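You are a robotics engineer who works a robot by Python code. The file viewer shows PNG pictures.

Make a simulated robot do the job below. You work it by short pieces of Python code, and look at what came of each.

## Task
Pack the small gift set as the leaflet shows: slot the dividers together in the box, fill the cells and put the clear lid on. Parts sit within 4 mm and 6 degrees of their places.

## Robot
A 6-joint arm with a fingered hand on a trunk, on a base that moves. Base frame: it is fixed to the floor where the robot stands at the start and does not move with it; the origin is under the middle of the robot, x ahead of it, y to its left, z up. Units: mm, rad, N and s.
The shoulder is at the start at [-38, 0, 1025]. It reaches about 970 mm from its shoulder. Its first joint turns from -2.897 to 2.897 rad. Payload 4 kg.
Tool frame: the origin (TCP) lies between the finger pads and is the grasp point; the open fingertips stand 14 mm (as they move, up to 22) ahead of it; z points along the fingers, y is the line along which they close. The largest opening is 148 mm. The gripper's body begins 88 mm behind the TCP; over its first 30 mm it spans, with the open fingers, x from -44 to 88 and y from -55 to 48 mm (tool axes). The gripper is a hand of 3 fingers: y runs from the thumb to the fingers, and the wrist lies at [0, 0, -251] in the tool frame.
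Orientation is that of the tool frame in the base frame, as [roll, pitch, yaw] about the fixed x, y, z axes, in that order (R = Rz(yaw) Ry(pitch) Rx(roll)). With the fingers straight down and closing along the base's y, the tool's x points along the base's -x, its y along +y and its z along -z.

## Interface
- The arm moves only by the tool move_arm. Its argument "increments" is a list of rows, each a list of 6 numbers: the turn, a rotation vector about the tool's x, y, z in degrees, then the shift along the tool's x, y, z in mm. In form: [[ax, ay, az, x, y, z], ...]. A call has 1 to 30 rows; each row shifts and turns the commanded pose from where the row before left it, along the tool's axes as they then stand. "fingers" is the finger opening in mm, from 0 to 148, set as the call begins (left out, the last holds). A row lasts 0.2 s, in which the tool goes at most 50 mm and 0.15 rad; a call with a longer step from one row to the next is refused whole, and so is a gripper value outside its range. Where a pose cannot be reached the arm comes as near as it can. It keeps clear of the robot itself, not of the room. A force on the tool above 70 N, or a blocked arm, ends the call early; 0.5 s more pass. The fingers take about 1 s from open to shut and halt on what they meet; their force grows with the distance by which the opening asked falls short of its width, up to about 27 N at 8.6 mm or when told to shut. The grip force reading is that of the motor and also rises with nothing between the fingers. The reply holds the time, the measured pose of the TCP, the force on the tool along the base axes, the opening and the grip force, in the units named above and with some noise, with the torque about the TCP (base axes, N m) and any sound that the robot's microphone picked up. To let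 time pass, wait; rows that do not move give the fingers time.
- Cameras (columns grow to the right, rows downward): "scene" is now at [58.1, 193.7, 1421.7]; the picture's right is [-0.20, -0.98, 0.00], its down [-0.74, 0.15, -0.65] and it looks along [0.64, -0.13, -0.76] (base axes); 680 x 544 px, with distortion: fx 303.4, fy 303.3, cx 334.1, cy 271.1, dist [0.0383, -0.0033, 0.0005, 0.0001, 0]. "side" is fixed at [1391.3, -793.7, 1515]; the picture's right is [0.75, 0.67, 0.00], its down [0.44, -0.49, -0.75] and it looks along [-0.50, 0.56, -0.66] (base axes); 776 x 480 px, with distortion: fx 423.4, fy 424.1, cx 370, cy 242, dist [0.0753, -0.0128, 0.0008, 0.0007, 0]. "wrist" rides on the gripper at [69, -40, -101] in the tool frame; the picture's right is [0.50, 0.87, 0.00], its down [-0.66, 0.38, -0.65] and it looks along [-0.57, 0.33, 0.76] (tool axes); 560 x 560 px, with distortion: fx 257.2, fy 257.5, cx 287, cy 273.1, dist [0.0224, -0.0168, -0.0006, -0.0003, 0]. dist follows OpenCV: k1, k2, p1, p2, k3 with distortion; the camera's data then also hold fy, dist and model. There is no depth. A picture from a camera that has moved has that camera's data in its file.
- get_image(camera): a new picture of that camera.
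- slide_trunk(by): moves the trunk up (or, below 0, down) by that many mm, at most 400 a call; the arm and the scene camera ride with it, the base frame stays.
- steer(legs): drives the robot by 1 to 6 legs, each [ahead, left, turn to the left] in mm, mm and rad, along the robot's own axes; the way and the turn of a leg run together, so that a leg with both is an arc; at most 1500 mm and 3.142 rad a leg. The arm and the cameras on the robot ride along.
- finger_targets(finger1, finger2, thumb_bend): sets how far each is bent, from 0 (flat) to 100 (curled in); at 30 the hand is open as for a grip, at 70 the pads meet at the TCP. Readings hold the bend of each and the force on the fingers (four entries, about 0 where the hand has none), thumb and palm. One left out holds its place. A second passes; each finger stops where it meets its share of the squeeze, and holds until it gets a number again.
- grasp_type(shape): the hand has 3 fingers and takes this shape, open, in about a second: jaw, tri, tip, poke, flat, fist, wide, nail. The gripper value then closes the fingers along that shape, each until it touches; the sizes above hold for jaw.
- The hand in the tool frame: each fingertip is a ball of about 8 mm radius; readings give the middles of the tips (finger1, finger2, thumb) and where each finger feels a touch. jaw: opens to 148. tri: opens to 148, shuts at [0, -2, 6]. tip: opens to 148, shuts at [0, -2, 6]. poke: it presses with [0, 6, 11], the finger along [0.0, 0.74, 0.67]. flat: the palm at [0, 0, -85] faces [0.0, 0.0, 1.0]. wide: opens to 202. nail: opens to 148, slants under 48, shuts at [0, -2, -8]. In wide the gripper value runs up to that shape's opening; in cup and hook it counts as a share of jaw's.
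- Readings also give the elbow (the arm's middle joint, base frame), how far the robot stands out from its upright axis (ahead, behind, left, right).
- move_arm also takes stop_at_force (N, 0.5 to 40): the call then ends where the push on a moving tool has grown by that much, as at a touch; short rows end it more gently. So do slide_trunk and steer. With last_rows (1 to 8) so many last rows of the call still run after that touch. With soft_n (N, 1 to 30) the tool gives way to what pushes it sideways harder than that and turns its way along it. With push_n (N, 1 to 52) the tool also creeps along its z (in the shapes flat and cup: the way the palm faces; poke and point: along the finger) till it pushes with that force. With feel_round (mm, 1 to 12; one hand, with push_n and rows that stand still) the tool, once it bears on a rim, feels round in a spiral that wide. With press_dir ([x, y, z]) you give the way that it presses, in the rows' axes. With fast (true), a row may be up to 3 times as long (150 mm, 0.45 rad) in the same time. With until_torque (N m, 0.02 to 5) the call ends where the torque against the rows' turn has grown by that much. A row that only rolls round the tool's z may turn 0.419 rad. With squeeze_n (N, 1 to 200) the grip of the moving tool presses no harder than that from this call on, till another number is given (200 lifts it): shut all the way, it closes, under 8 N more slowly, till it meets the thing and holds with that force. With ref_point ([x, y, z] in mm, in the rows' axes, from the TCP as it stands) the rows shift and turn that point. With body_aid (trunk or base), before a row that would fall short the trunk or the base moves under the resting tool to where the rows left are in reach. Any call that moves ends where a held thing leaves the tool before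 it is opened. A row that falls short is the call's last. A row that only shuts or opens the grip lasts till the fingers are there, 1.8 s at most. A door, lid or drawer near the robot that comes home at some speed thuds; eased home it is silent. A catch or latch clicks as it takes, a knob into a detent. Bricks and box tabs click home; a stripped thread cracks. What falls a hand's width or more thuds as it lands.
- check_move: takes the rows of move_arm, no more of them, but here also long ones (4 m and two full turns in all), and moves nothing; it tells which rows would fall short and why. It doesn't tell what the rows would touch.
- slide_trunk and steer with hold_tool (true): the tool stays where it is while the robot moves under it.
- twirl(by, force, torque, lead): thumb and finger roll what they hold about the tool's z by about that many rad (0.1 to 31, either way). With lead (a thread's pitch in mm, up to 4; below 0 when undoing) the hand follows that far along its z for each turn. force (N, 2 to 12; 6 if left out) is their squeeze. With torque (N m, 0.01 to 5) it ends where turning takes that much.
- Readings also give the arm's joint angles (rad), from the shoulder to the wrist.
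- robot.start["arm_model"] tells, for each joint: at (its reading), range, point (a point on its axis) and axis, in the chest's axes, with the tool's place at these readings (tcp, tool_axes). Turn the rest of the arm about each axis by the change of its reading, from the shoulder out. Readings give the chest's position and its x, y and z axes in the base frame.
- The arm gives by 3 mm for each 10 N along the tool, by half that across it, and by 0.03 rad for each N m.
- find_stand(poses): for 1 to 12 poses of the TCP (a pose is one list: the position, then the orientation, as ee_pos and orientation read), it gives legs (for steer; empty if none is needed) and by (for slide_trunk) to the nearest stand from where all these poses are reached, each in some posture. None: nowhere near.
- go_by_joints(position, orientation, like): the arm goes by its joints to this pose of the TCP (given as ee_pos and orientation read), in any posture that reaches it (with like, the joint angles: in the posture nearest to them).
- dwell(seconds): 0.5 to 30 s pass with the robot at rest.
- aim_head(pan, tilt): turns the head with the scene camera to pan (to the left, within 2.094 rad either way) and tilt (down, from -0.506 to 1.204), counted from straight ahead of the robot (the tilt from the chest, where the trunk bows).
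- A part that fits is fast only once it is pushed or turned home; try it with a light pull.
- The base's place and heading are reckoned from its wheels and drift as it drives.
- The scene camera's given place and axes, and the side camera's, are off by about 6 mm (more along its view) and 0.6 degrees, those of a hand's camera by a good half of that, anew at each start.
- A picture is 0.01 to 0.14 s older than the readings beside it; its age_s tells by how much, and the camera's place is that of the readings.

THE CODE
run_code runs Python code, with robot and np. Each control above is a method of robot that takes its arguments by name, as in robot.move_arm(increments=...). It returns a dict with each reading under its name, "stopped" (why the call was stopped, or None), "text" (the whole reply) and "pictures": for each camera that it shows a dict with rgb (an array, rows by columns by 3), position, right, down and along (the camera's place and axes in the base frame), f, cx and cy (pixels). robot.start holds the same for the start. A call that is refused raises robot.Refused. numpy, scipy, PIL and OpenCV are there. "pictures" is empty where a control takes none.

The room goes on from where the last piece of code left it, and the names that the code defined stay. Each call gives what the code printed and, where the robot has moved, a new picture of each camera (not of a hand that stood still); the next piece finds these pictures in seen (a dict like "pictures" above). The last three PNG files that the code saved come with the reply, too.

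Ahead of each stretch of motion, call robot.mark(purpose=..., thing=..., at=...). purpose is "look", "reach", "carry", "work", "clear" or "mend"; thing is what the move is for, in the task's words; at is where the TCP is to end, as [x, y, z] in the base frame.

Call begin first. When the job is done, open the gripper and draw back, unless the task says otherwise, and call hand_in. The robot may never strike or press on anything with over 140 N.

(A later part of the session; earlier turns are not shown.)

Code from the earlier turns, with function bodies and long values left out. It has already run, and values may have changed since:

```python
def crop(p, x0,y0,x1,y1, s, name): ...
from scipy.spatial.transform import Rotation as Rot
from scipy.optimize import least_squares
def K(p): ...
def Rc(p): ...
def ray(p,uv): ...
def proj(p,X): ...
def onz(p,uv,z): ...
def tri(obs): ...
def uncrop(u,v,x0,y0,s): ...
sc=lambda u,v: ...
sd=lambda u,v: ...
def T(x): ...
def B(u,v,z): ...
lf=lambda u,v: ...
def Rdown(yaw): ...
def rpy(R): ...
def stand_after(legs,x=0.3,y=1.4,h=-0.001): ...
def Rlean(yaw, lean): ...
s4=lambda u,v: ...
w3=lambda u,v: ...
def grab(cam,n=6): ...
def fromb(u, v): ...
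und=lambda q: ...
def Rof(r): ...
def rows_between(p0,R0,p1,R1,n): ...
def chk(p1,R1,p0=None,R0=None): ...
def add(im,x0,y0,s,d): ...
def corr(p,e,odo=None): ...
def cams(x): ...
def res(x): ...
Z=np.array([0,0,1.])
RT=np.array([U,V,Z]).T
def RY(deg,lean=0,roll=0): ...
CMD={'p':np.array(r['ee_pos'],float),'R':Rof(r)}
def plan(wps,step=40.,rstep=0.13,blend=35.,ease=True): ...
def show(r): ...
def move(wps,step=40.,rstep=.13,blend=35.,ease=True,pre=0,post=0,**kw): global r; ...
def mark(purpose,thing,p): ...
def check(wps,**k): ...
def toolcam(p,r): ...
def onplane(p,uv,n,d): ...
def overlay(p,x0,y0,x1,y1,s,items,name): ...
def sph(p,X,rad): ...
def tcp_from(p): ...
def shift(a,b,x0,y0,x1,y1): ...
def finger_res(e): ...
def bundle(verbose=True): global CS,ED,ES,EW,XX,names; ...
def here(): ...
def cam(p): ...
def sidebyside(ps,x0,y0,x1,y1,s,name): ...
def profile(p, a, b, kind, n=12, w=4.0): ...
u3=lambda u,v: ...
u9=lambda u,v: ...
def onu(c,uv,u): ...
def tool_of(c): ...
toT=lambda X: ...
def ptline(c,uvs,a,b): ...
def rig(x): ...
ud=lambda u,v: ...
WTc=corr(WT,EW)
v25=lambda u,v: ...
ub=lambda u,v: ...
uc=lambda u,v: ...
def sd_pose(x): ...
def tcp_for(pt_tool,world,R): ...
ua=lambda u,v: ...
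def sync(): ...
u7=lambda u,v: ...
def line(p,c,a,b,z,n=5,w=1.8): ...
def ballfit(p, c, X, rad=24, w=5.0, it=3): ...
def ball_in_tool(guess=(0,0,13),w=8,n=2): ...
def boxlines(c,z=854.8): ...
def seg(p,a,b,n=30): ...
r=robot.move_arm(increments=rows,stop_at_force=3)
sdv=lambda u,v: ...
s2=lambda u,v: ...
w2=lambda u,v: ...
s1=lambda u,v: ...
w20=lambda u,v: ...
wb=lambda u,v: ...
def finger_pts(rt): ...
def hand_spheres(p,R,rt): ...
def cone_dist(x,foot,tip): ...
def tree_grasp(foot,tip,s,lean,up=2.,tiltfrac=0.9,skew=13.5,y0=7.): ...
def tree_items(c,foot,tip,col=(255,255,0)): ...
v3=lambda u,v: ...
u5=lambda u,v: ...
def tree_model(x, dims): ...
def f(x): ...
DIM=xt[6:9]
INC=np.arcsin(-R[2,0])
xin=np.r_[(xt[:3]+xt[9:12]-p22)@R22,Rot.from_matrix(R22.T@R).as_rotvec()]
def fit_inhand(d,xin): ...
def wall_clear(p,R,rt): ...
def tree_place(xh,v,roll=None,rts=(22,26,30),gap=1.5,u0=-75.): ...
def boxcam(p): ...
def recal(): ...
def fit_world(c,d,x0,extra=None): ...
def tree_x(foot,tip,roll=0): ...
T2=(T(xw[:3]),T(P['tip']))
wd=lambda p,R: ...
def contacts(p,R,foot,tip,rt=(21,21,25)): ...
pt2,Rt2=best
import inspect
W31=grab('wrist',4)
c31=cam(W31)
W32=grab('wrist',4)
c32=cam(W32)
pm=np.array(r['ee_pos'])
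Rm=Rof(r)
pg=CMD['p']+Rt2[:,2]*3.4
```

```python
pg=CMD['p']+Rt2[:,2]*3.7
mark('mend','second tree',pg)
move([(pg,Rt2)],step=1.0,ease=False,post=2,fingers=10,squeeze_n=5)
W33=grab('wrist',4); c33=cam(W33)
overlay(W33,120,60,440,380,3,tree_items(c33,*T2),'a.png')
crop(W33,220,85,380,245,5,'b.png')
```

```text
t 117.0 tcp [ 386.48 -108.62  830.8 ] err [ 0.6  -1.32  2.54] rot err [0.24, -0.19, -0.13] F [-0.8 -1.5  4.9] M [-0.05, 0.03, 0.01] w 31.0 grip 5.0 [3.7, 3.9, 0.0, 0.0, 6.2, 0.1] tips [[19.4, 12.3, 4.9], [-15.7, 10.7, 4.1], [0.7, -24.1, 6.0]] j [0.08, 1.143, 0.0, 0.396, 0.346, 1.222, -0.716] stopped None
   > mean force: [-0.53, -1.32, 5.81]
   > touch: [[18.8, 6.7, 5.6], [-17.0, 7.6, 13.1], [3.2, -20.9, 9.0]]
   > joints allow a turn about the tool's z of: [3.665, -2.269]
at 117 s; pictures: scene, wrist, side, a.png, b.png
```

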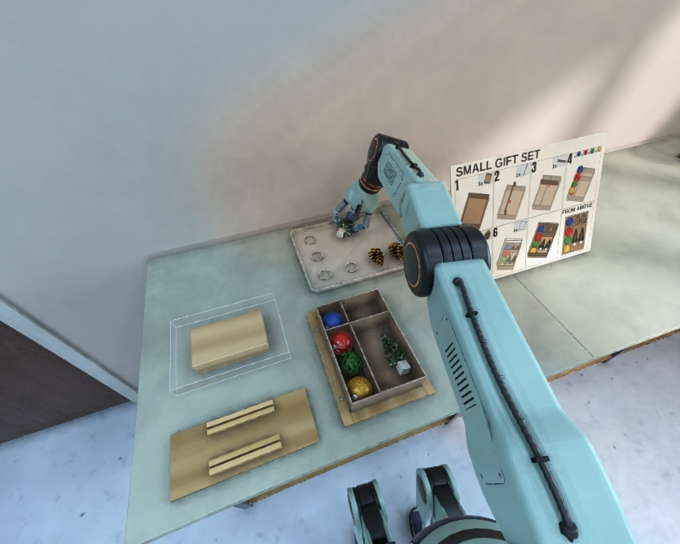

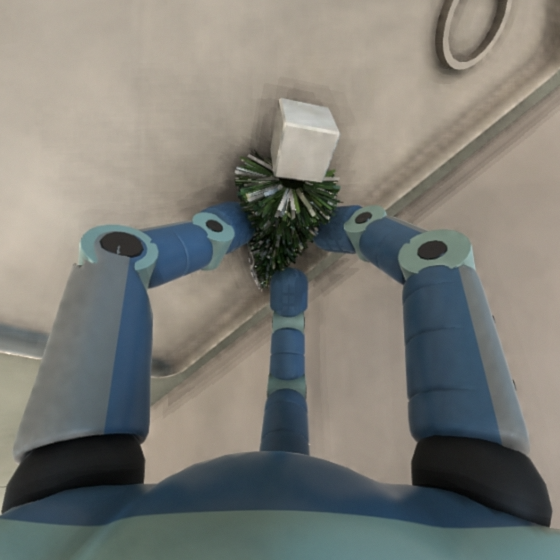

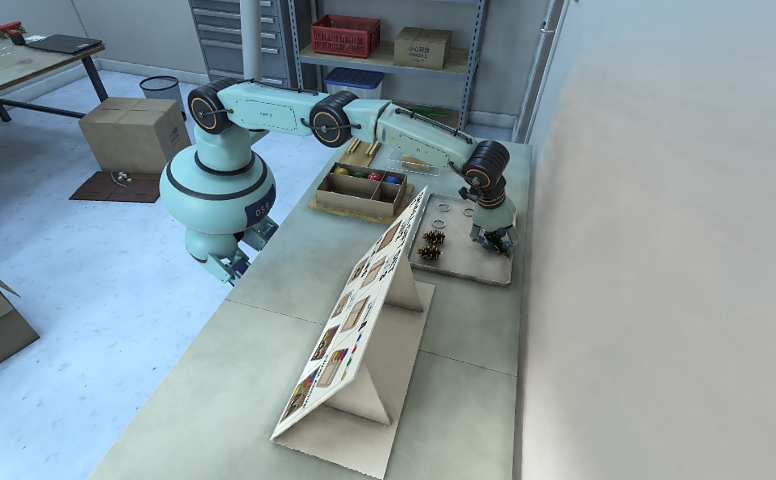

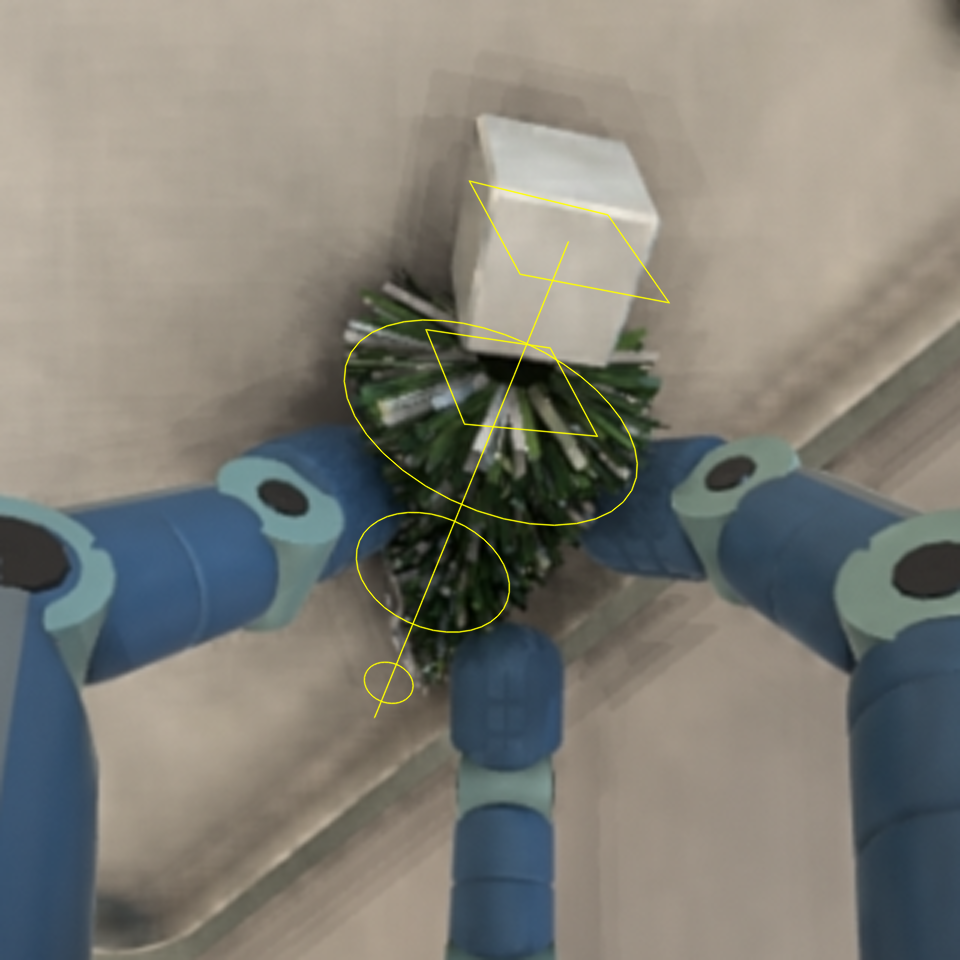

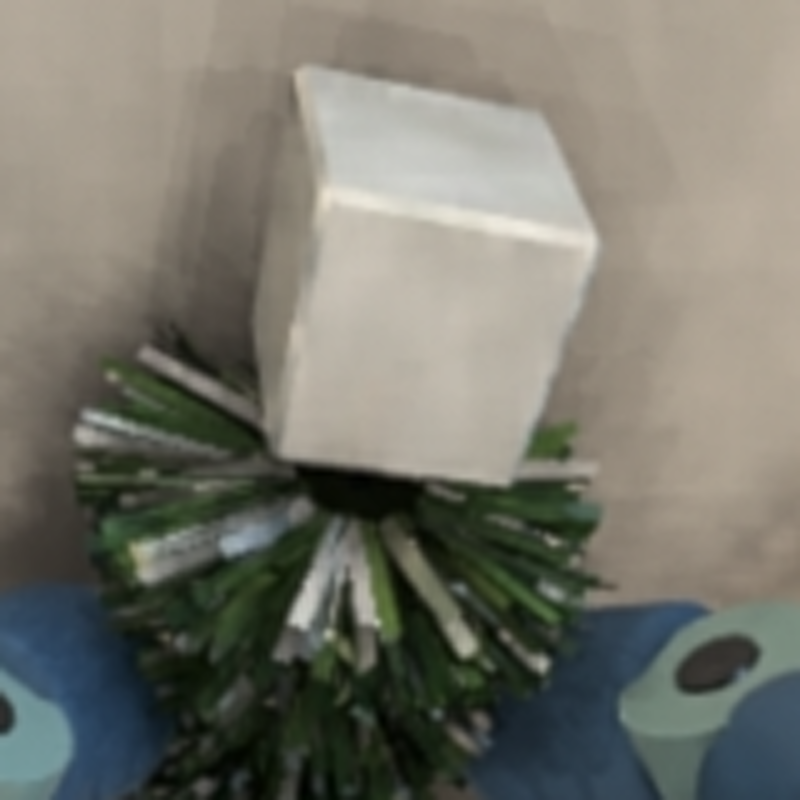

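```python
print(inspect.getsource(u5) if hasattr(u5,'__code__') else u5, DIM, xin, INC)
d=dict(b=u5(322,197),c=u5(598,245),a=u5(281,460),d=u5(512,487),e=u5(300,68),f=u5(540,112),tip=np.array([261.5,290.]))
def fit_free(d,x0,c=WTc,w=1.):
    def f(x):
        P,R=tree_model(x,DIM)
        return np.concatenate([(proj(c,P[k])[0]-uv)/(.6 if k!='tip' else 1.5) for k,uv in d.items()])
    s=least_squares(f,x0); return s.x,np.sqrt(np.mean(s.fun**2))
xh,e=fit_free(d,xin); P,Rh=tree_model(xh,DIM); print(xh,e,P['tip'],Rh)
pm=np.array(r['ee_pos']);Rm=Rof(r)
print('world foot',T(pm+Rm@xh[:3]),'tip',T(pm+Rm@P['tip']),'rim centre',T(pm+Rm@(xh[:3]+Rh[:,0]*24)))
for tp,tc in zip(r['fingertips'],r['touch']):
    q=Rh.T@(np.array(tp)-xh[:3]); q2=Rh.T@(np.array(tc)-xh[:3]); print('tip in tree',q,np.hypot(*q[1:]),'touch',q2,np.hypot(*q2[1:]),'cone r',21-(q2[0]-24)*19/78,'world tip',T(pm+Rm@tp),'world touch',T(pm+Rm@tc))
P0,R0=tree_model(xin,DIM); print(P0['tip'],R0)
```

```text
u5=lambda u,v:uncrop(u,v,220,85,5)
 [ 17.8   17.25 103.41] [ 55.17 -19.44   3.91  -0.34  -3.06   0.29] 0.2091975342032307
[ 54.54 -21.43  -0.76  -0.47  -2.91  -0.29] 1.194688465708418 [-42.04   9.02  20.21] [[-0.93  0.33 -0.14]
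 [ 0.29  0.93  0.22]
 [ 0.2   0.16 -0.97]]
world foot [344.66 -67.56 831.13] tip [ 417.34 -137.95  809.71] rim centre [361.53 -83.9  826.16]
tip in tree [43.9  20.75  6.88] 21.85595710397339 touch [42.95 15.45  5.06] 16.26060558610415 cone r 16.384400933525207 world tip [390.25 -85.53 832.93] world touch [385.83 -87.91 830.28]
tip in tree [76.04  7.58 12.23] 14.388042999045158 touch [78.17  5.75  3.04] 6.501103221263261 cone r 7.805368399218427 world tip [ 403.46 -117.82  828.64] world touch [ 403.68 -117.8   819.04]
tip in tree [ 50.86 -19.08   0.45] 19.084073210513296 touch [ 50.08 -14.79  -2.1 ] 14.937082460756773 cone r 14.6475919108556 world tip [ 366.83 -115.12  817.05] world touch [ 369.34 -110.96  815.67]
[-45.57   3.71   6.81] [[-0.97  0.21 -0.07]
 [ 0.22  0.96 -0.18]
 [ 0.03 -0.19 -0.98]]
at 117 s; pictures: none, as the robot has not moved
```

```python
T3=(T(pm+Rm@xh[:3]),T(pm+Rm@P['tip']))
print(T3)
for lean in (10,15,21,26):
    for tf in (0.5,0.9,1.1):
        p_,R_=tree_grasp(*T3,s=50,lean=lean,up=0,tiltfrac=tf,y0=4)
        th=min(x_[2]-rad for i,x_,rad in hand_spheres(p_,R_,25)); th2=min(x_[2]-rad for i,x_,rad in hand_spheres(p_,R_,31))
        print(lean,tf,T(p_),round(wd(p_,R_)),contacts(p_,R_,*T3),round(th,1),round(th2,1))
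p_,R_=tree_grasp(*T3,s=50,lean=12,up=0,tiltfrac=.9,y0=4)
print(check([(p_,R_)]))
print(robot.find_stand(poses=[list(map(float,p_))+list(map(float,Rot.from_matrix(R_).as_euler('xyz')))]))
print(robot.start['arm_model'])
```

```text
(array([344.66, -67.56, 831.13]), array([ 417.34, -137.95,  809.71]))
10 0.5 [ 382.91 -100.68  827.03] 766 [(35, 5), (71, 22), (45, -11)] 809.1 808.2
10 0.9 [ 383.28 -101.03  826.87] 783 [(36, 9), (71, 12), (45, -10)] 809.3 808.5
10 1.1 [ 383.46 -101.21  826.78] 791 [(36, 11), (71, 7), (45, -10)] 808.3 807.2
15 0.5 [ 382.53 -101.1   827.25] 753 [(35, 10), (71, 26), (46, -16)] 807.3 806.0
15 0.9 [ 382.92 -101.47  827.09] 770 [(36, 14), (71, 17), (45, -15)] 807.8 806.6
15 1.1 [ 383.1  -101.65  826.99] 778 [(36, 16), (71, 13), (45, -15)] 808.0 806.9
21 0.5 [ 382.06 -101.62  827.45] 738 [(35, 16), (71, 32), (46, -22)] 805.3 803.4
21 0.9 [ 382.45 -102.    827.29] 755 [(36, 20), (71, 23), (45, -21)] 805.8 804.0
21 1.1 [ 382.65 -102.19  827.19] 763 [(36, 22), (71, 19), (45, -21)] 806.1 804.3
26 0.5 [ 381.65 -102.06  827.55] 726 [(35, 22), (71, 36), (46, -27)] 803.7 801.3
26 0.9 [ 382.05 -102.45  827.39] 743 [(36, 25), (71, 28), (45, -26)] 804.2 801.9
26 1.1 [ 382.25 -102.64  827.3 ] 751 [(36, 27), (71, 24), (45, -26)] 804.5 802.3
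would fall short: row 2, 3 (row 2: the arm is stretched; short by 2.0 mm and 0.087 rad; no clear posture reaches the last pose from here; it does with the base 200.0 mm ahead and 0.0 to the left; it does with the tool turned by [0.087, -0.489, -0.14] rad about the base axes; with body_aid the robot looks for a place from which the rows are in reach)
fingertips at the last pose, as now bent (base frame): [[1093.0, 30.0, 828.0], [1121.0, 11.0, 821.0], [1087.0, -9.0, 817.0]]
{'stopped': None, 'text': 'legs: None\nby: None', 'legs': None, 'by': None, 'pictures': {}}
{'at': [0.59743, 0.02915, 0.0, 1.53833, 0.10716, 1.41825, -2.17625], 'range': [[-2.86234, 2.86234], [-1.46608, 2.05949], [0.0, 0.0], [0.03491, 2.56563], [-2.86234, 2.86234], [-2.00713, 2.00713], [-3.00197, 3.00197]], 'point': [[30.0, 0.0, -167.5], [30.0, 0.0, 0.0], [32.7, -1.8, 112.3], [70.5, -27.5, 373.1], [161.8, -89.7, 411.5], [356.1, -221.9, 412.3], [369.2, -221.9, 343.5]], 'axis': [[0.0, 0.0, -1.0], [0.5625, 0.8268, 0.0], [0.0, 0.0, 0.0], [0.5625, 0.8268, 0.0], [0.8268, -0.5625, 0.0033], [0.559, 0.8222, 0.1069], [0.1878, 0.0, -0.9822]], 'slides': [False, False, False, False, False, False, False], 'tcp': [403.2, -221.9, 166.1], 'tool_axes': [[-0.9822, -0.0001, -0.1878], [-0.0001, 1.0, 0.0], [0.1878, 0.0, -0.9822]]}
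at 117 s; pictures: scene, wrist, side
```

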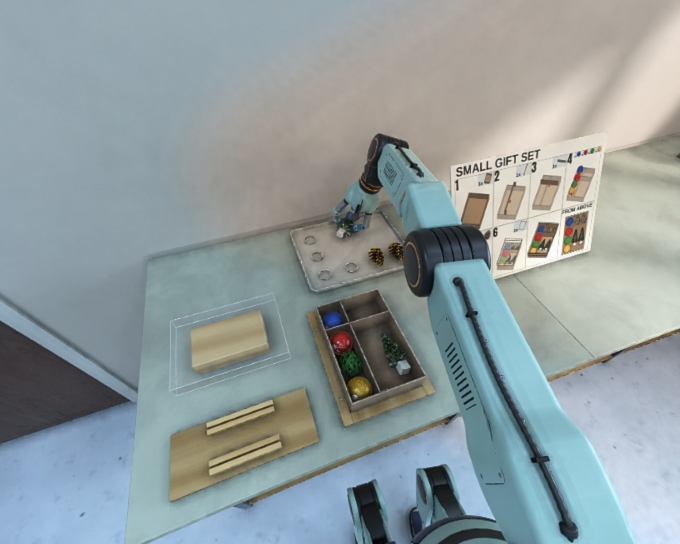

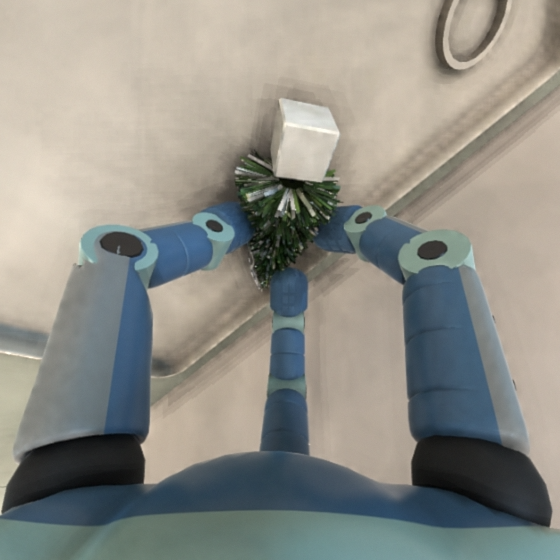

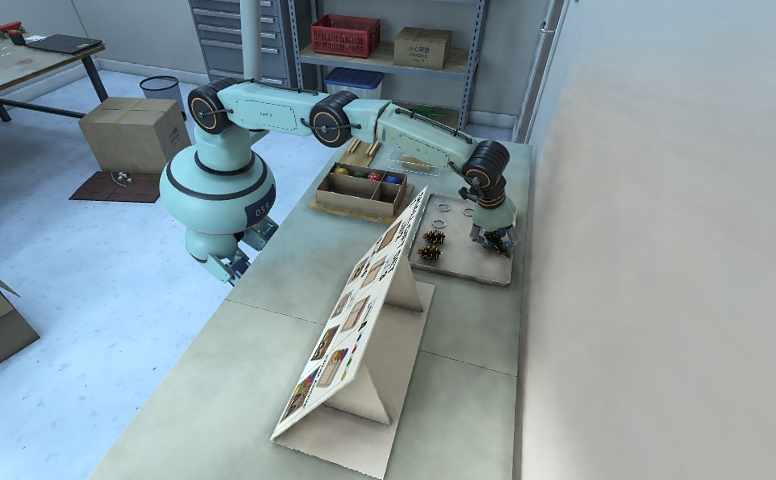

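```python
S=grab('scene',4); cS=cam(S)
for uv in [(311,241),(318,256),(325,274),(352,267)]: print('ring',T(onz(cS,np.array(uv,float),806)))
print('ring wrist',T(onz(c33,np.array([473,25.]),806)))
f0,t0=T3; P0_=T(pm)
for ang in (-25,-35,-45):
    for du in (-25,-35,-45):
        Rz_=Rot.from_euler('z',ang,degrees=True).as_matrix(); g=lambda x:P0_+Rz_@(x-P0_)+[du,0,0]
        Tn=(g(f0),g(t0)); o=[]
        for lean in (12,16,20):
            p_,R_=tree_grasp(*Tn,s=48,lean=lean,up=0,tiltfrac=1.,y0=4); o.append(round(wd(p_,R_)))
        print(ang,du,Tn[0].round(),Tn[1].round(),o,round(wd(B(*(P0_+[du,0,0])),Rz_@Rm)))
crop(S,270,190,450,310,5,'a.png')
```

```text
ring [368.95  13.96 806.  ]
ring [304.87  12.78 806.  ]
ring [236.26  14.97 806.  ]
ring [235.05 -61.37 806.  ]
ring wrist [376.45  14.38 806.  ]
-25 -25 [341. -54. 831.] [ 377. -148.  810.] [728, 713, 698] 669
-25 -35 [331. -54. 831.] [ 367. -148.  810.] [718, 703, 688] 659
-25 -45 [321. -54. 831.] [ 357. -148.  810.] [709, 693, 678] 649
-35 -25 [351. -51. 831.] [ 370. -150.  810.] [718, 701, 685] 662
-35 -35 [341. -51. 831.] [ 360. -150.  810.] [708, 691, 675] 652
-35 -45 [331. -51. 831.] [ 350. -150.  810.] [698, 682, 665] 642
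-45 -25 [361. -50. 831.] [ 363. -151.  810.] [708, 691, 674] 659
-45 -35 [351. -50. 831.] [ 353. -151.  810.] [699, 681, 664] 649
-45 -45 [341. -50. 831.] [ 343. -151.  810.] [689, 671, 654] 639
at 117 s; pictures: a.png
```

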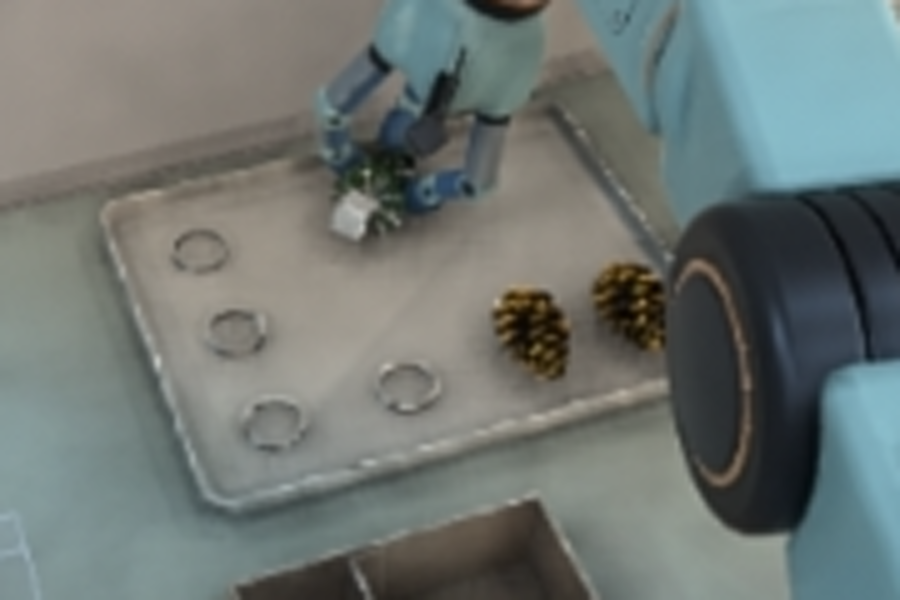

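```python
Rz_=Rot.from_euler('z',-30,degrees=True).as_matrix()
pd=CMD['p']+RT@np.array([-35,0,1.8]); Rd=Rz_@CMD['R']
print(min(x_[0]-rad for i,x_,rad in hand_spheres(pd,Rd,34.5) if x_[2]-rad<848))
t=check([(pd,Rd)],step=8,rstep=.07); print(t)
if t.startswith('every'):
    mark('mend','second tree',pd)
    move([(pd,Rd)],step=8,rstep=.07,post=1)
W34=grab('wrist',4); c34=cam(W34)
crop(W34,220,85,380,245,5,'b.png'); crop(W34,200,200,360,360,5,'a.png')
```

```text
270.80827714591277
every row is in reach
fingertips at the last pose, as now bent (base frame): [[1082.0, 12.0, 832.0], [1092.0, -21.0, 828.0], [1055.0, -16.0, 816.0]]
t 119.3 tcp [ 352.35 -108.89  831.3 ] err [ 1.47 -1.6   1.24] rot err [0.1, -0.45, 0.06] F [ 2.37 -0.1   4.2 ] M [-0.08, -0.06, 0.06] w 32.0 grip 4.7 [4.4, 5.2, 0.1, 0.1, 4.7, 0.0] tips [[19.4, 11.9, 5.1], [-16.1, 13.3, 3.5], [0.4, -23.4, 6.2]] j [0.037, 0.806, 0.0, 1.086, 0.239, 0.73, -0.22] stopped None
   > touch: [[19.1, 6.4, 6.4], [-15.6, 8.8, 13.2], [3.6, -19.3, 8.0]]
   > joints allow a turn about the tool's z of: [3.142, -2.793]
at 119 s; pictures: scene, wrist, side, b.png, a.png
```

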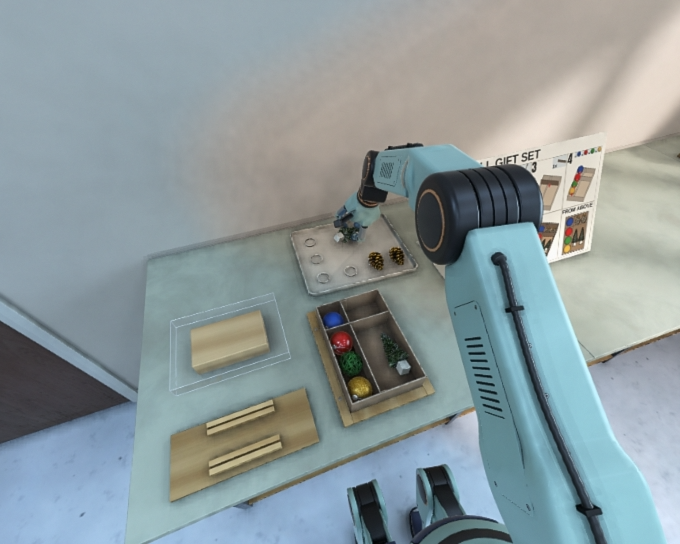

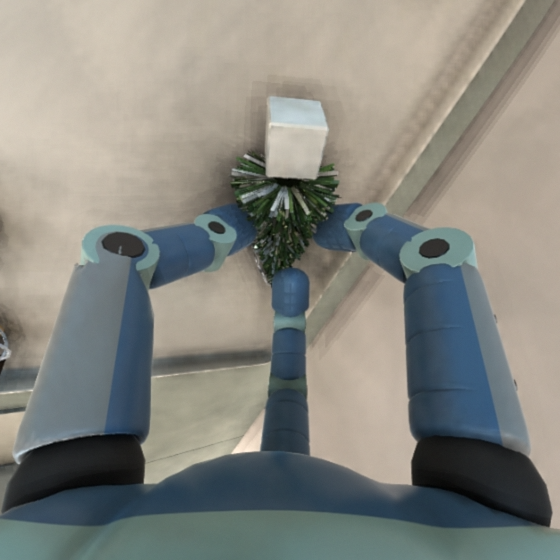

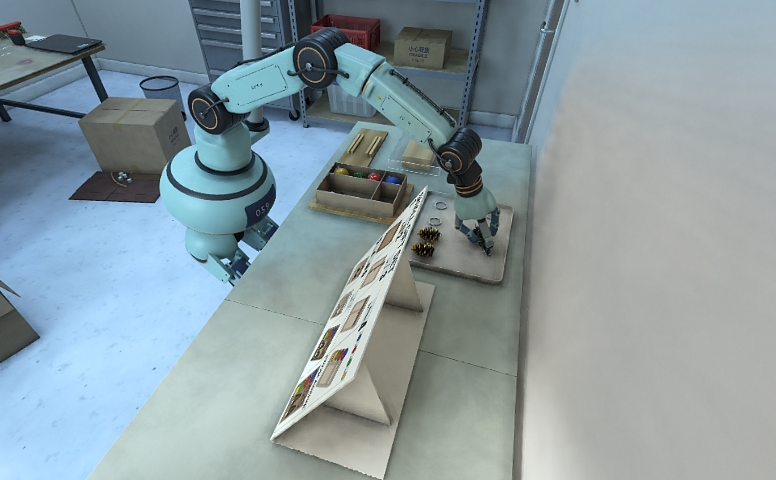

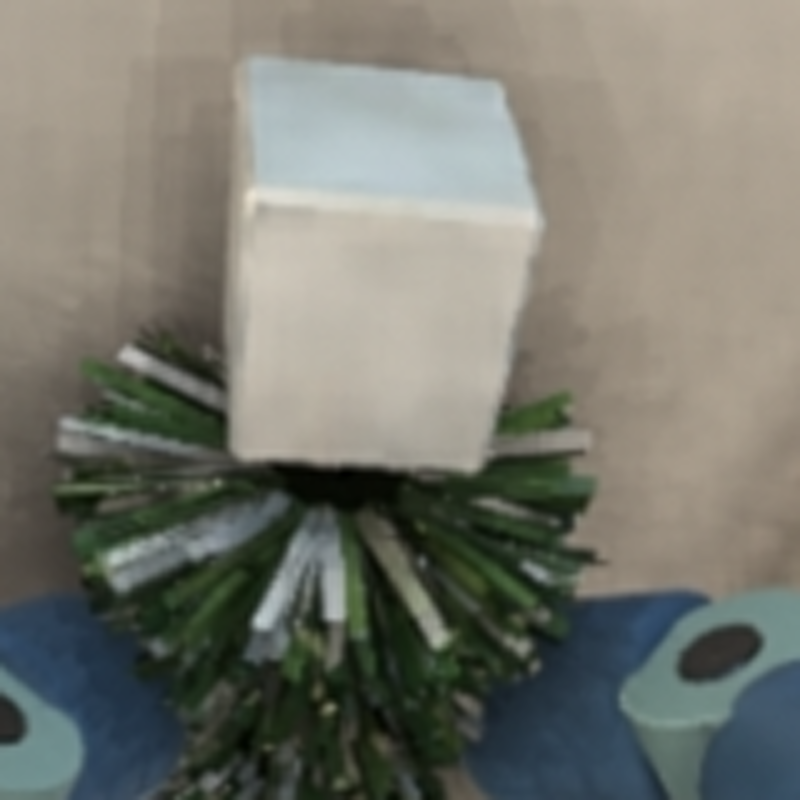

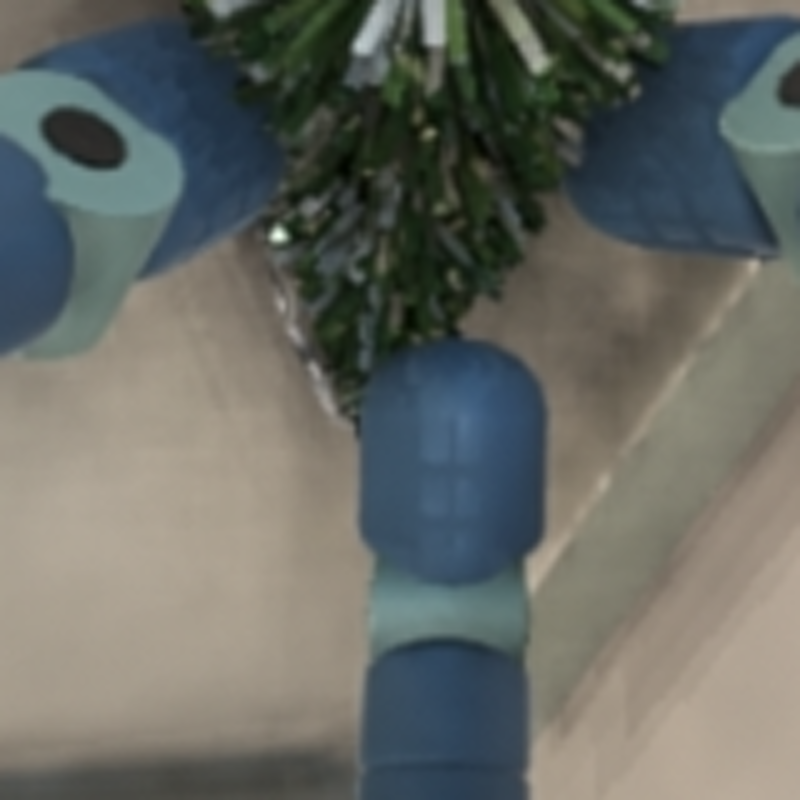

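```python
S2=grab('scene',4); cS2=cam(S2)
for uv in [(310,243),(316,259),(323,278),(350,271)]: print('ring',T(onz(cS2,np.array(uv,float),806)))
crop(S2,270,190,450,310,5,'a.png')
d=dict(b=u5(250,197),c=u5(542,218),a=u5(232,461),d=u5(485,470),e=u5(243,58),f=u5(503,84),tip=uncrop(362,440,200,200,5))
xh,e=fit_free(d,xh); P,Rh=tree_model(xh,DIM); print(xh,e,P['tip'],Rh)
pm=np.array(r['ee_pos']);Rm=Rof(r)
T4=(T(pm+Rm@xh[:3]),T(pm+Rm@P['tip'])); print(T4)
Rw=Rm@Rh; a_=Rw[:,0]; y_=np.cross(Z,a_); y_/=np.linalg.norm(y_); print('roll',np.degrees(np.arctan2(Rw[:,1]@np.cross(a_,y_),Rw[:,1]@y_)))
for tp,tc in zip(r['fingertips'],r['touch']):
    q=Rh.T@(np.array(tp)-xh[:3]); q2=Rh.T@(np.array(tc)-xh[:3]); print('tip in tree',q,np.hypot(*q[1:]),'touch',q2,np.hypot(*q2[1:]),'cone r',21-(q2[0]-24)*19/78,'world tip',T(pm+Rm@tp),'world touch',T(pm+Rm@tc))
overlay(W34,120,60,440,380,3,tree_items(c34,*T4),'b.png')
```

```text
ring [362.    19.21 806.  ]
ring [295.97  21.53 806.  ]
ring [225.2   24.31 806.  ]
ring [223.81 -50.97 806.  ]
[ 53.78 -25.39  -2.83  -0.6   -2.86  -0.21] 0.7943064128351515 [-38.64  14.06  21.6 ] [[-0.89  0.41 -0.18]
 [ 0.38  0.91  0.18]
 [ 0.24  0.1  -0.97]]
(array([331.99, -52.95, 832.03]), array([ 370.06, -146.8 ,  811.14]))
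roll 16.324757135911906
tip in tree [46.82 20.37  5.28] 21.045864855814457 touch [45.3  15.39  3.06] 15.694822613618701 cone r 15.811351976100028 world tip [366.79 -90.67 833.14] world touch [362.11 -90.19 830.  ]
tip in tree [78.71  6.85 13.37] 15.021116397398481 touch [78.83  3.92  3.07] 4.980057671185003 cone r 7.643224280675385 world tip [ 364.69 -126.08  830.58] world touch [ 364.   -124.16  820.07]
tip in tree [ 50.6  -19.33   1.08] 19.362320181185176 touch [ 49.73 -14.12  -0.47] 14.131746660070176 cone r 14.733450022170361 world tip [ 332.81 -105.13  817.51] world touch [ 337.52 -102.29  817.66]
at 119 s; pictures: a.png, b.png
```

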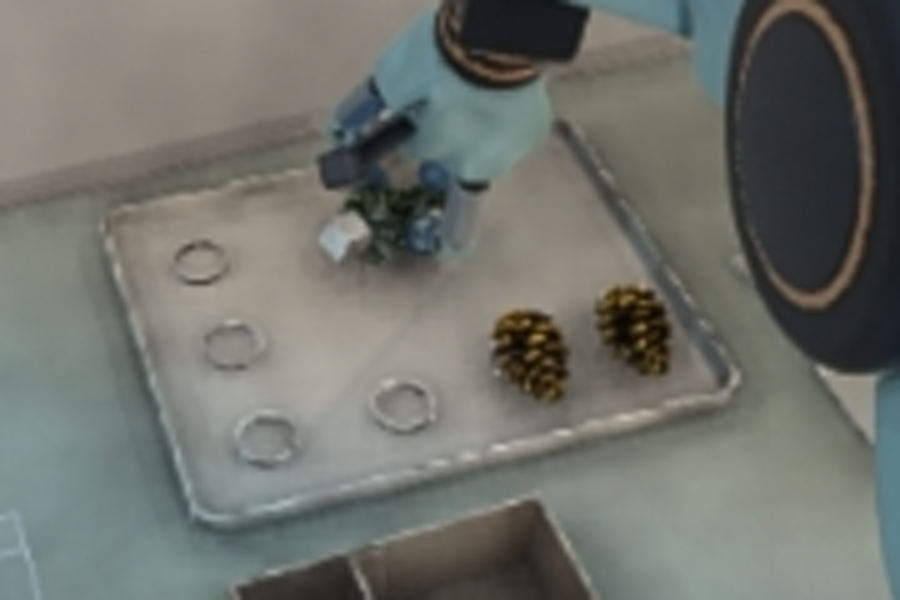

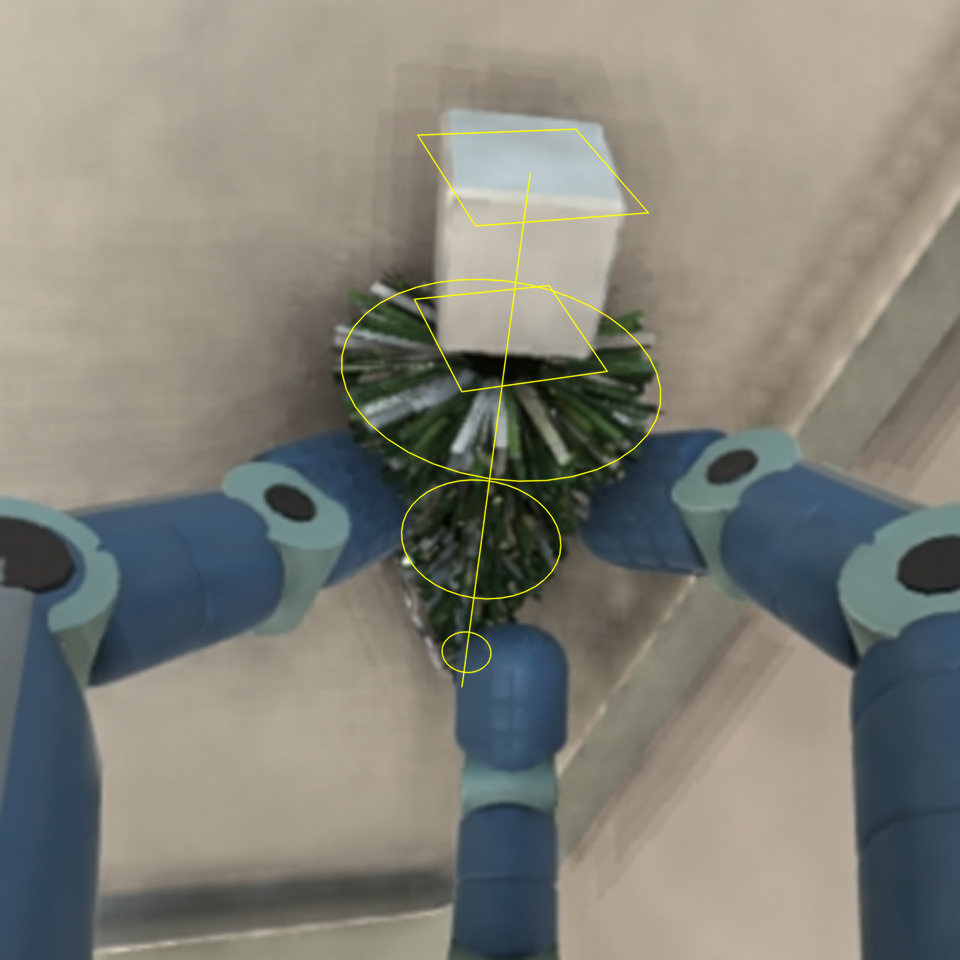

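```python
T4r=(T4[0]-[0,0,1.],T4[1]-[0,0,1.5])
for lean in (10,13,16):
    p_,R_=tree_grasp(*T4r,s=50,lean=lean,up=-1,tiltfrac=1.05,y0=6)
    hs=hand_spheres(p_,R_,34)
    print(lean,T(p_),round(wd(p_,R_)),contacts(p_,R_,*T4r),'floor',round(min(x_[2]-rad for i,x_,rad in hs),1),'tree gaps',[round(min(cone_dist(x_,*T4r)-rad for i,x_,rad in hs if i==k),1) for k in range(3)],'min u',round(min(x_[0]-rad for i,x_,rad in hs if x_[2]-rad<848)))
    xh_=np.r_[R_.T@(B(*T4r[0])-p_),Rot.from_matrix(R_.T@Rm@Rh).as_rotvec()]
    pp,RR,zz=tree_place(xh_,-3.8,roll=12); print('   place foot z',zz,T(pp))
print(np.degrees(Rot.from_matrix(CMD['R'].T@R_).as_rotvec()), CMD['R'].T@(p_-pm))
```

```text
10 [355.91 -98.85 826.  ] 733 [(36, 8), (72, 4), (46, -13)] floor 806.3 tree gaps [np.float64(0.0), np.float64(0.1), np.float64(2.0)] min u 287
   place foot z 875.75 [-23.56   1.5  870.04]
13 [355.65 -99.02 826.24] 722 [(36, 11), (72, 7), (46, -16)] floor 806.5 tree gaps [np.float64(0.1), np.float64(0.1), np.float64(2.0)] min u 282
   place foot z 875.0 [-23.5    1.21 869.56]
16 [355.37 -99.19 826.47] 711 [(36, 14), (72, 10), (46, -19)] floor 805.2 tree gaps [np.float64(0.1), np.float64(0.1), np.float64(2.0)] min u 280
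   place foot z 874.25 [-23.44   0.91 869.06]
[  9.87  11.98 -10.11] [9.24 0.02 6.43]
at 119 s; pictures: none, as the robot has not moved
```

```python
pt3,Rt3=tree_grasp(*T4r,s=51,lean=16,up=-1,tiltfrac=1.05,y0=6)
t=check([(pt3,Rt3)],step=4,rstep=.06); print(t)
if t.startswith('every'):
    mark('mend','second tree',pt3)
    move([(pt3,Rt3)],step=4,rstep=.06,pre=2,post=1,fingers=50)
W35=grab('wrist',4); c35=cam(W35)
overlay(W35,120,60,440,380,3,tree_items(c35,*T4r),'a.png')
crop(W35,220,85,380,245,5,'b.png')
```

```text
every row is in reach
fingertips at the last pose, as now bent (base frame): [[1076.0, 22.0, 829.0], [1096.0, -7.0, 820.0], [1057.0, -11.0, 815.0]]
t 123.4 tcp [ 356.45 -100.43  826.2 ] err [ 0.71 -0.34 -0.06] rot err [-0.28, -0.12, -0.16] F [0.56 0.51 1.3 ] M [0.01, 0.02, -0.02] w 50.0 grip 0.0 [0.0, 0.5, 0.0, 0.0, 1.3, 0.1] tips [[29.2, 15.8, 6.1], [-28.2, 18.3, 5.5], [0.3, -32.3, 4.8]] j [0.086, 1.052, 0.0, 0.59, 0.37, 1.218, -0.449] stopped None
   > touch: [-, [-28.0, 11.3, 7.5], [-4.9, -35.8, 13.9]]
   > joints allow a turn about the tool's z of: [3.316, -2.443]
at 124 s; pictures: scene, wrist, side, a.png, b.png
```

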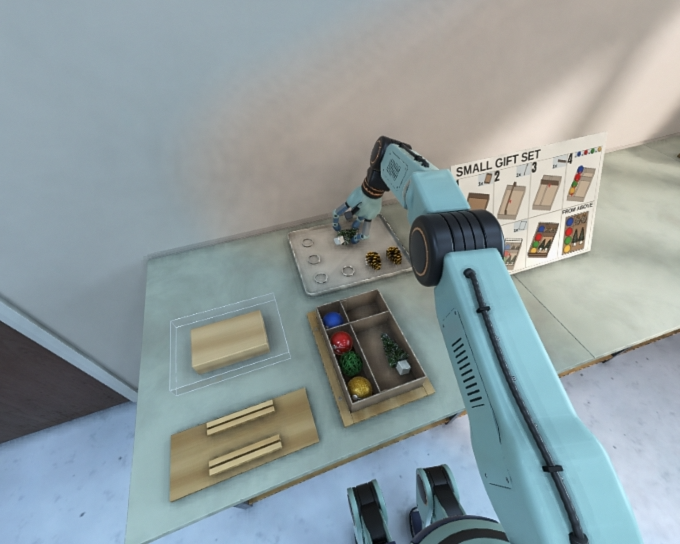

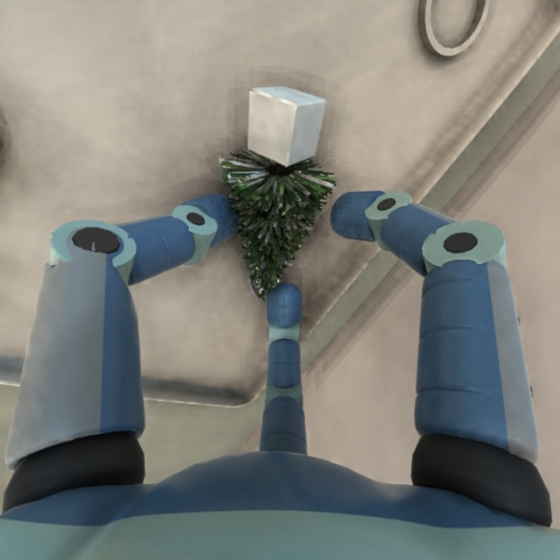

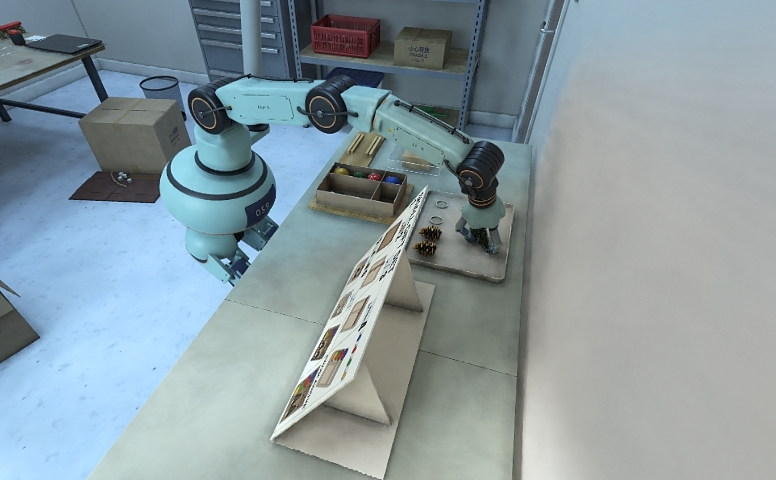

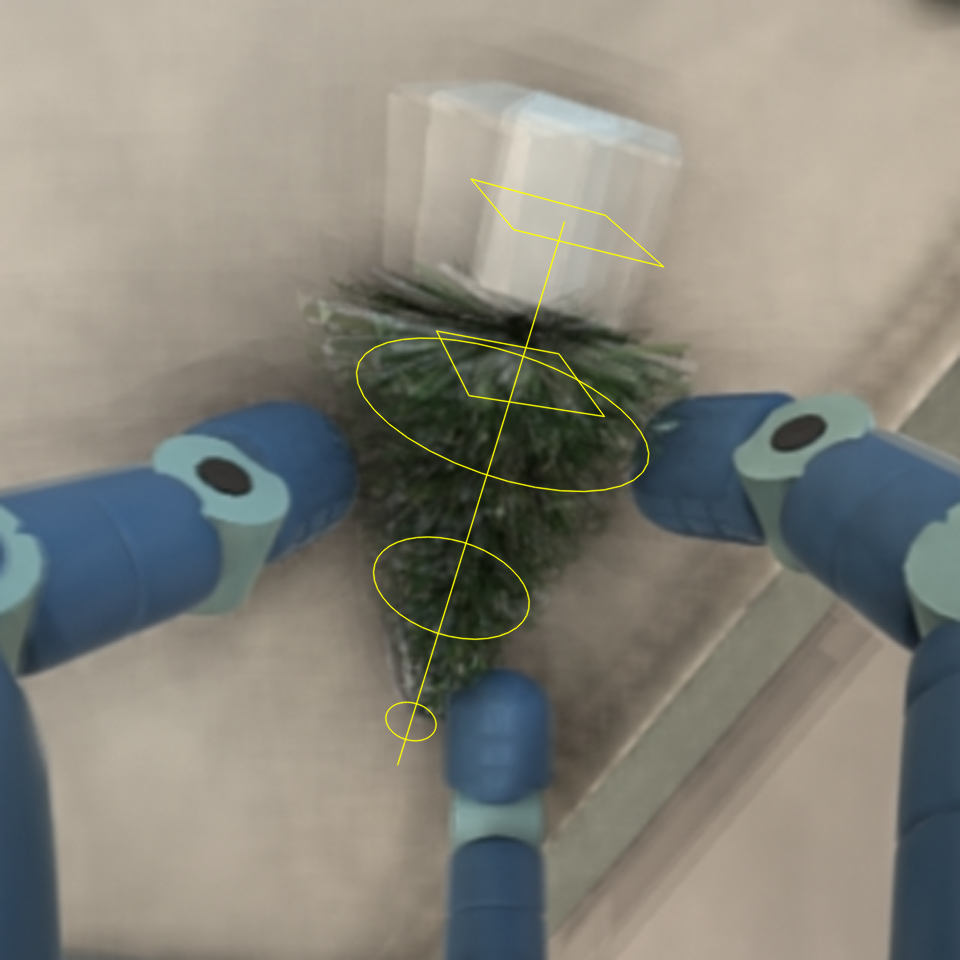

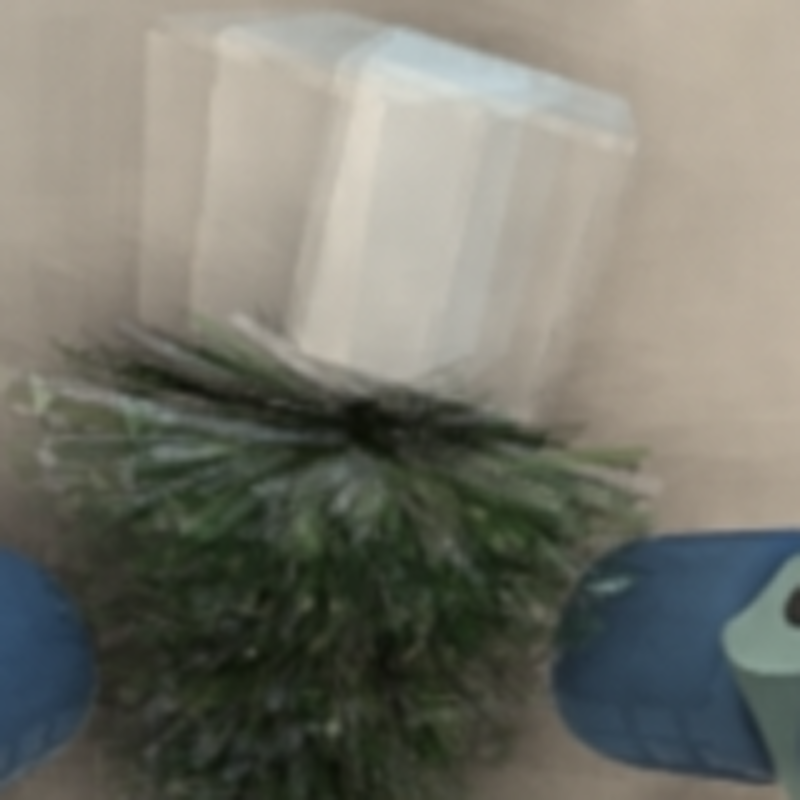

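```python
Wa=grab('wrist',1); W35=grab('wrist',3); c35=cam(W35)
print(np.abs(Wa['rgb'].astype(float)-W35['rgb'])[80:300,220:350].mean())
crop(W35,220,65,380,225,5,'b.png'); crop(W35,200,200,360,360,5,'a.png')
```

```text
4.511620046620046
at 124 s; pictures: b.png, a.png
```

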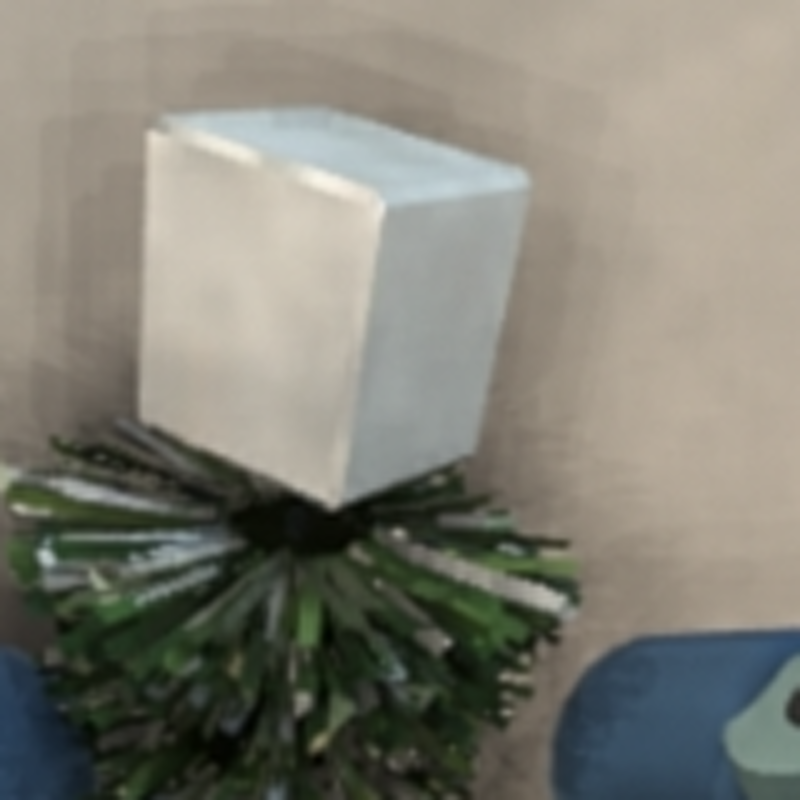

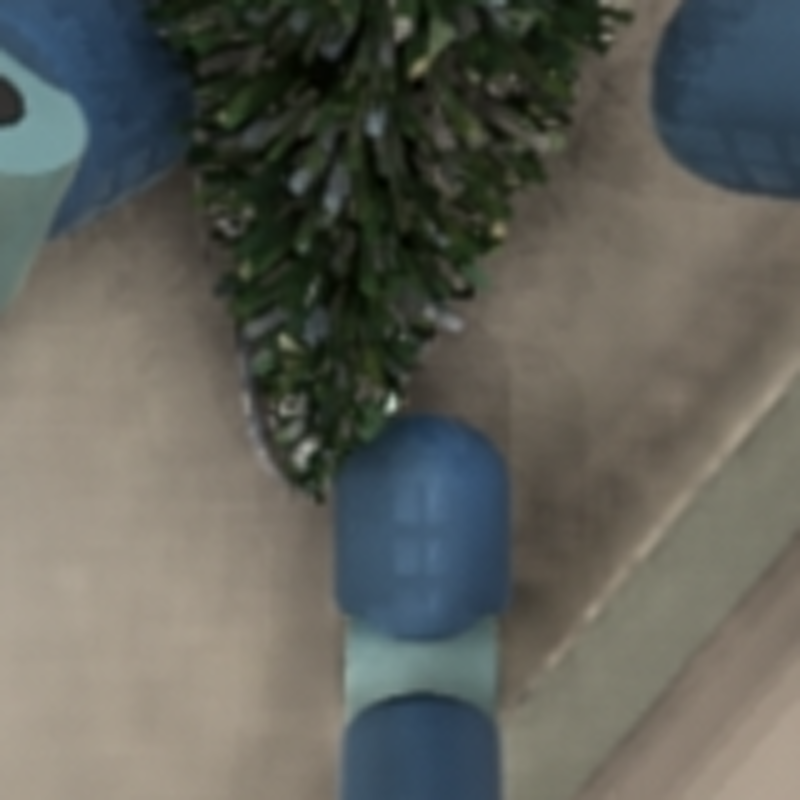

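```python
u6=lambda u,v:uncrop(u,v,220,65,5)
d=dict(b=u6(150,129),c=u6(385,202),a=u6(140,415),d=u6(338,508),e=u6(330,108),f=u6(531,179),tip=uncrop(318,502,200,200,5))
xh,e=fit_free(d,xh); P,Rh=tree_model(xh,DIM); print(xh,e,P['tip'],Rh)
rr_=robot.get_image(camera='wrist'); print(rr_.keys())
pm=np.array(r['ee_pos']);Rm=Rof(r)
T5=(T(pm+Rm@xh[:3]),T(pm+Rm@P['tip'])); print(T5)
def wroll(Rw):
    a_=Rw[:,0]; y_=np.cross(Z,a_); y_/=np.linalg.norm(y_); return np.degrees(np.arctan2(Rw[:,1]@np.cross(a_,y_),Rw[:,1]@y_))
print('roll',wroll(Rm@Rh))
for tp in r['fingertips']:
    q=Rh.T@(np.array(tp)-xh[:3]); print('tip in tree',q,np.hypot(*q[1:]),'cone r',21-(q[0]-24)*19/78)
print('floor touch',T(pm+Rm@np.array([-4.9,-35.8,13.9])))
```

```text
[ 55.84 -29.12   2.65  -0.5   -2.78   0.9 ] 1.0011719943740645 [-40.1    9.     8.73] [[-0.93  0.26 -0.26]
 [ 0.37  0.76 -0.54]
 [ 0.06 -0.59 -0.8 ]]
dict_keys(['stopped', 'text', 'taken', 'pictures'])
(array([320.68, -48.92, 832.52]), array([ 372.46, -135.33,  809.14]))
roll 54.22512496599394
tip in tree [ 41.48  25.05 -19.79] 31.920108682193444 cone r 16.742912895987168
tip in tree [95.61 12.13 -5.52] 13.32360454944864 cone r 3.555650526690762
tip in tree [ 50.48 -18.38  14.61] 23.48252151247447 cone r 14.549720886340936
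floor touch [ 324.8  -104.08  804.21]
at 124 s; pictures: none, as the robot has not moved
```

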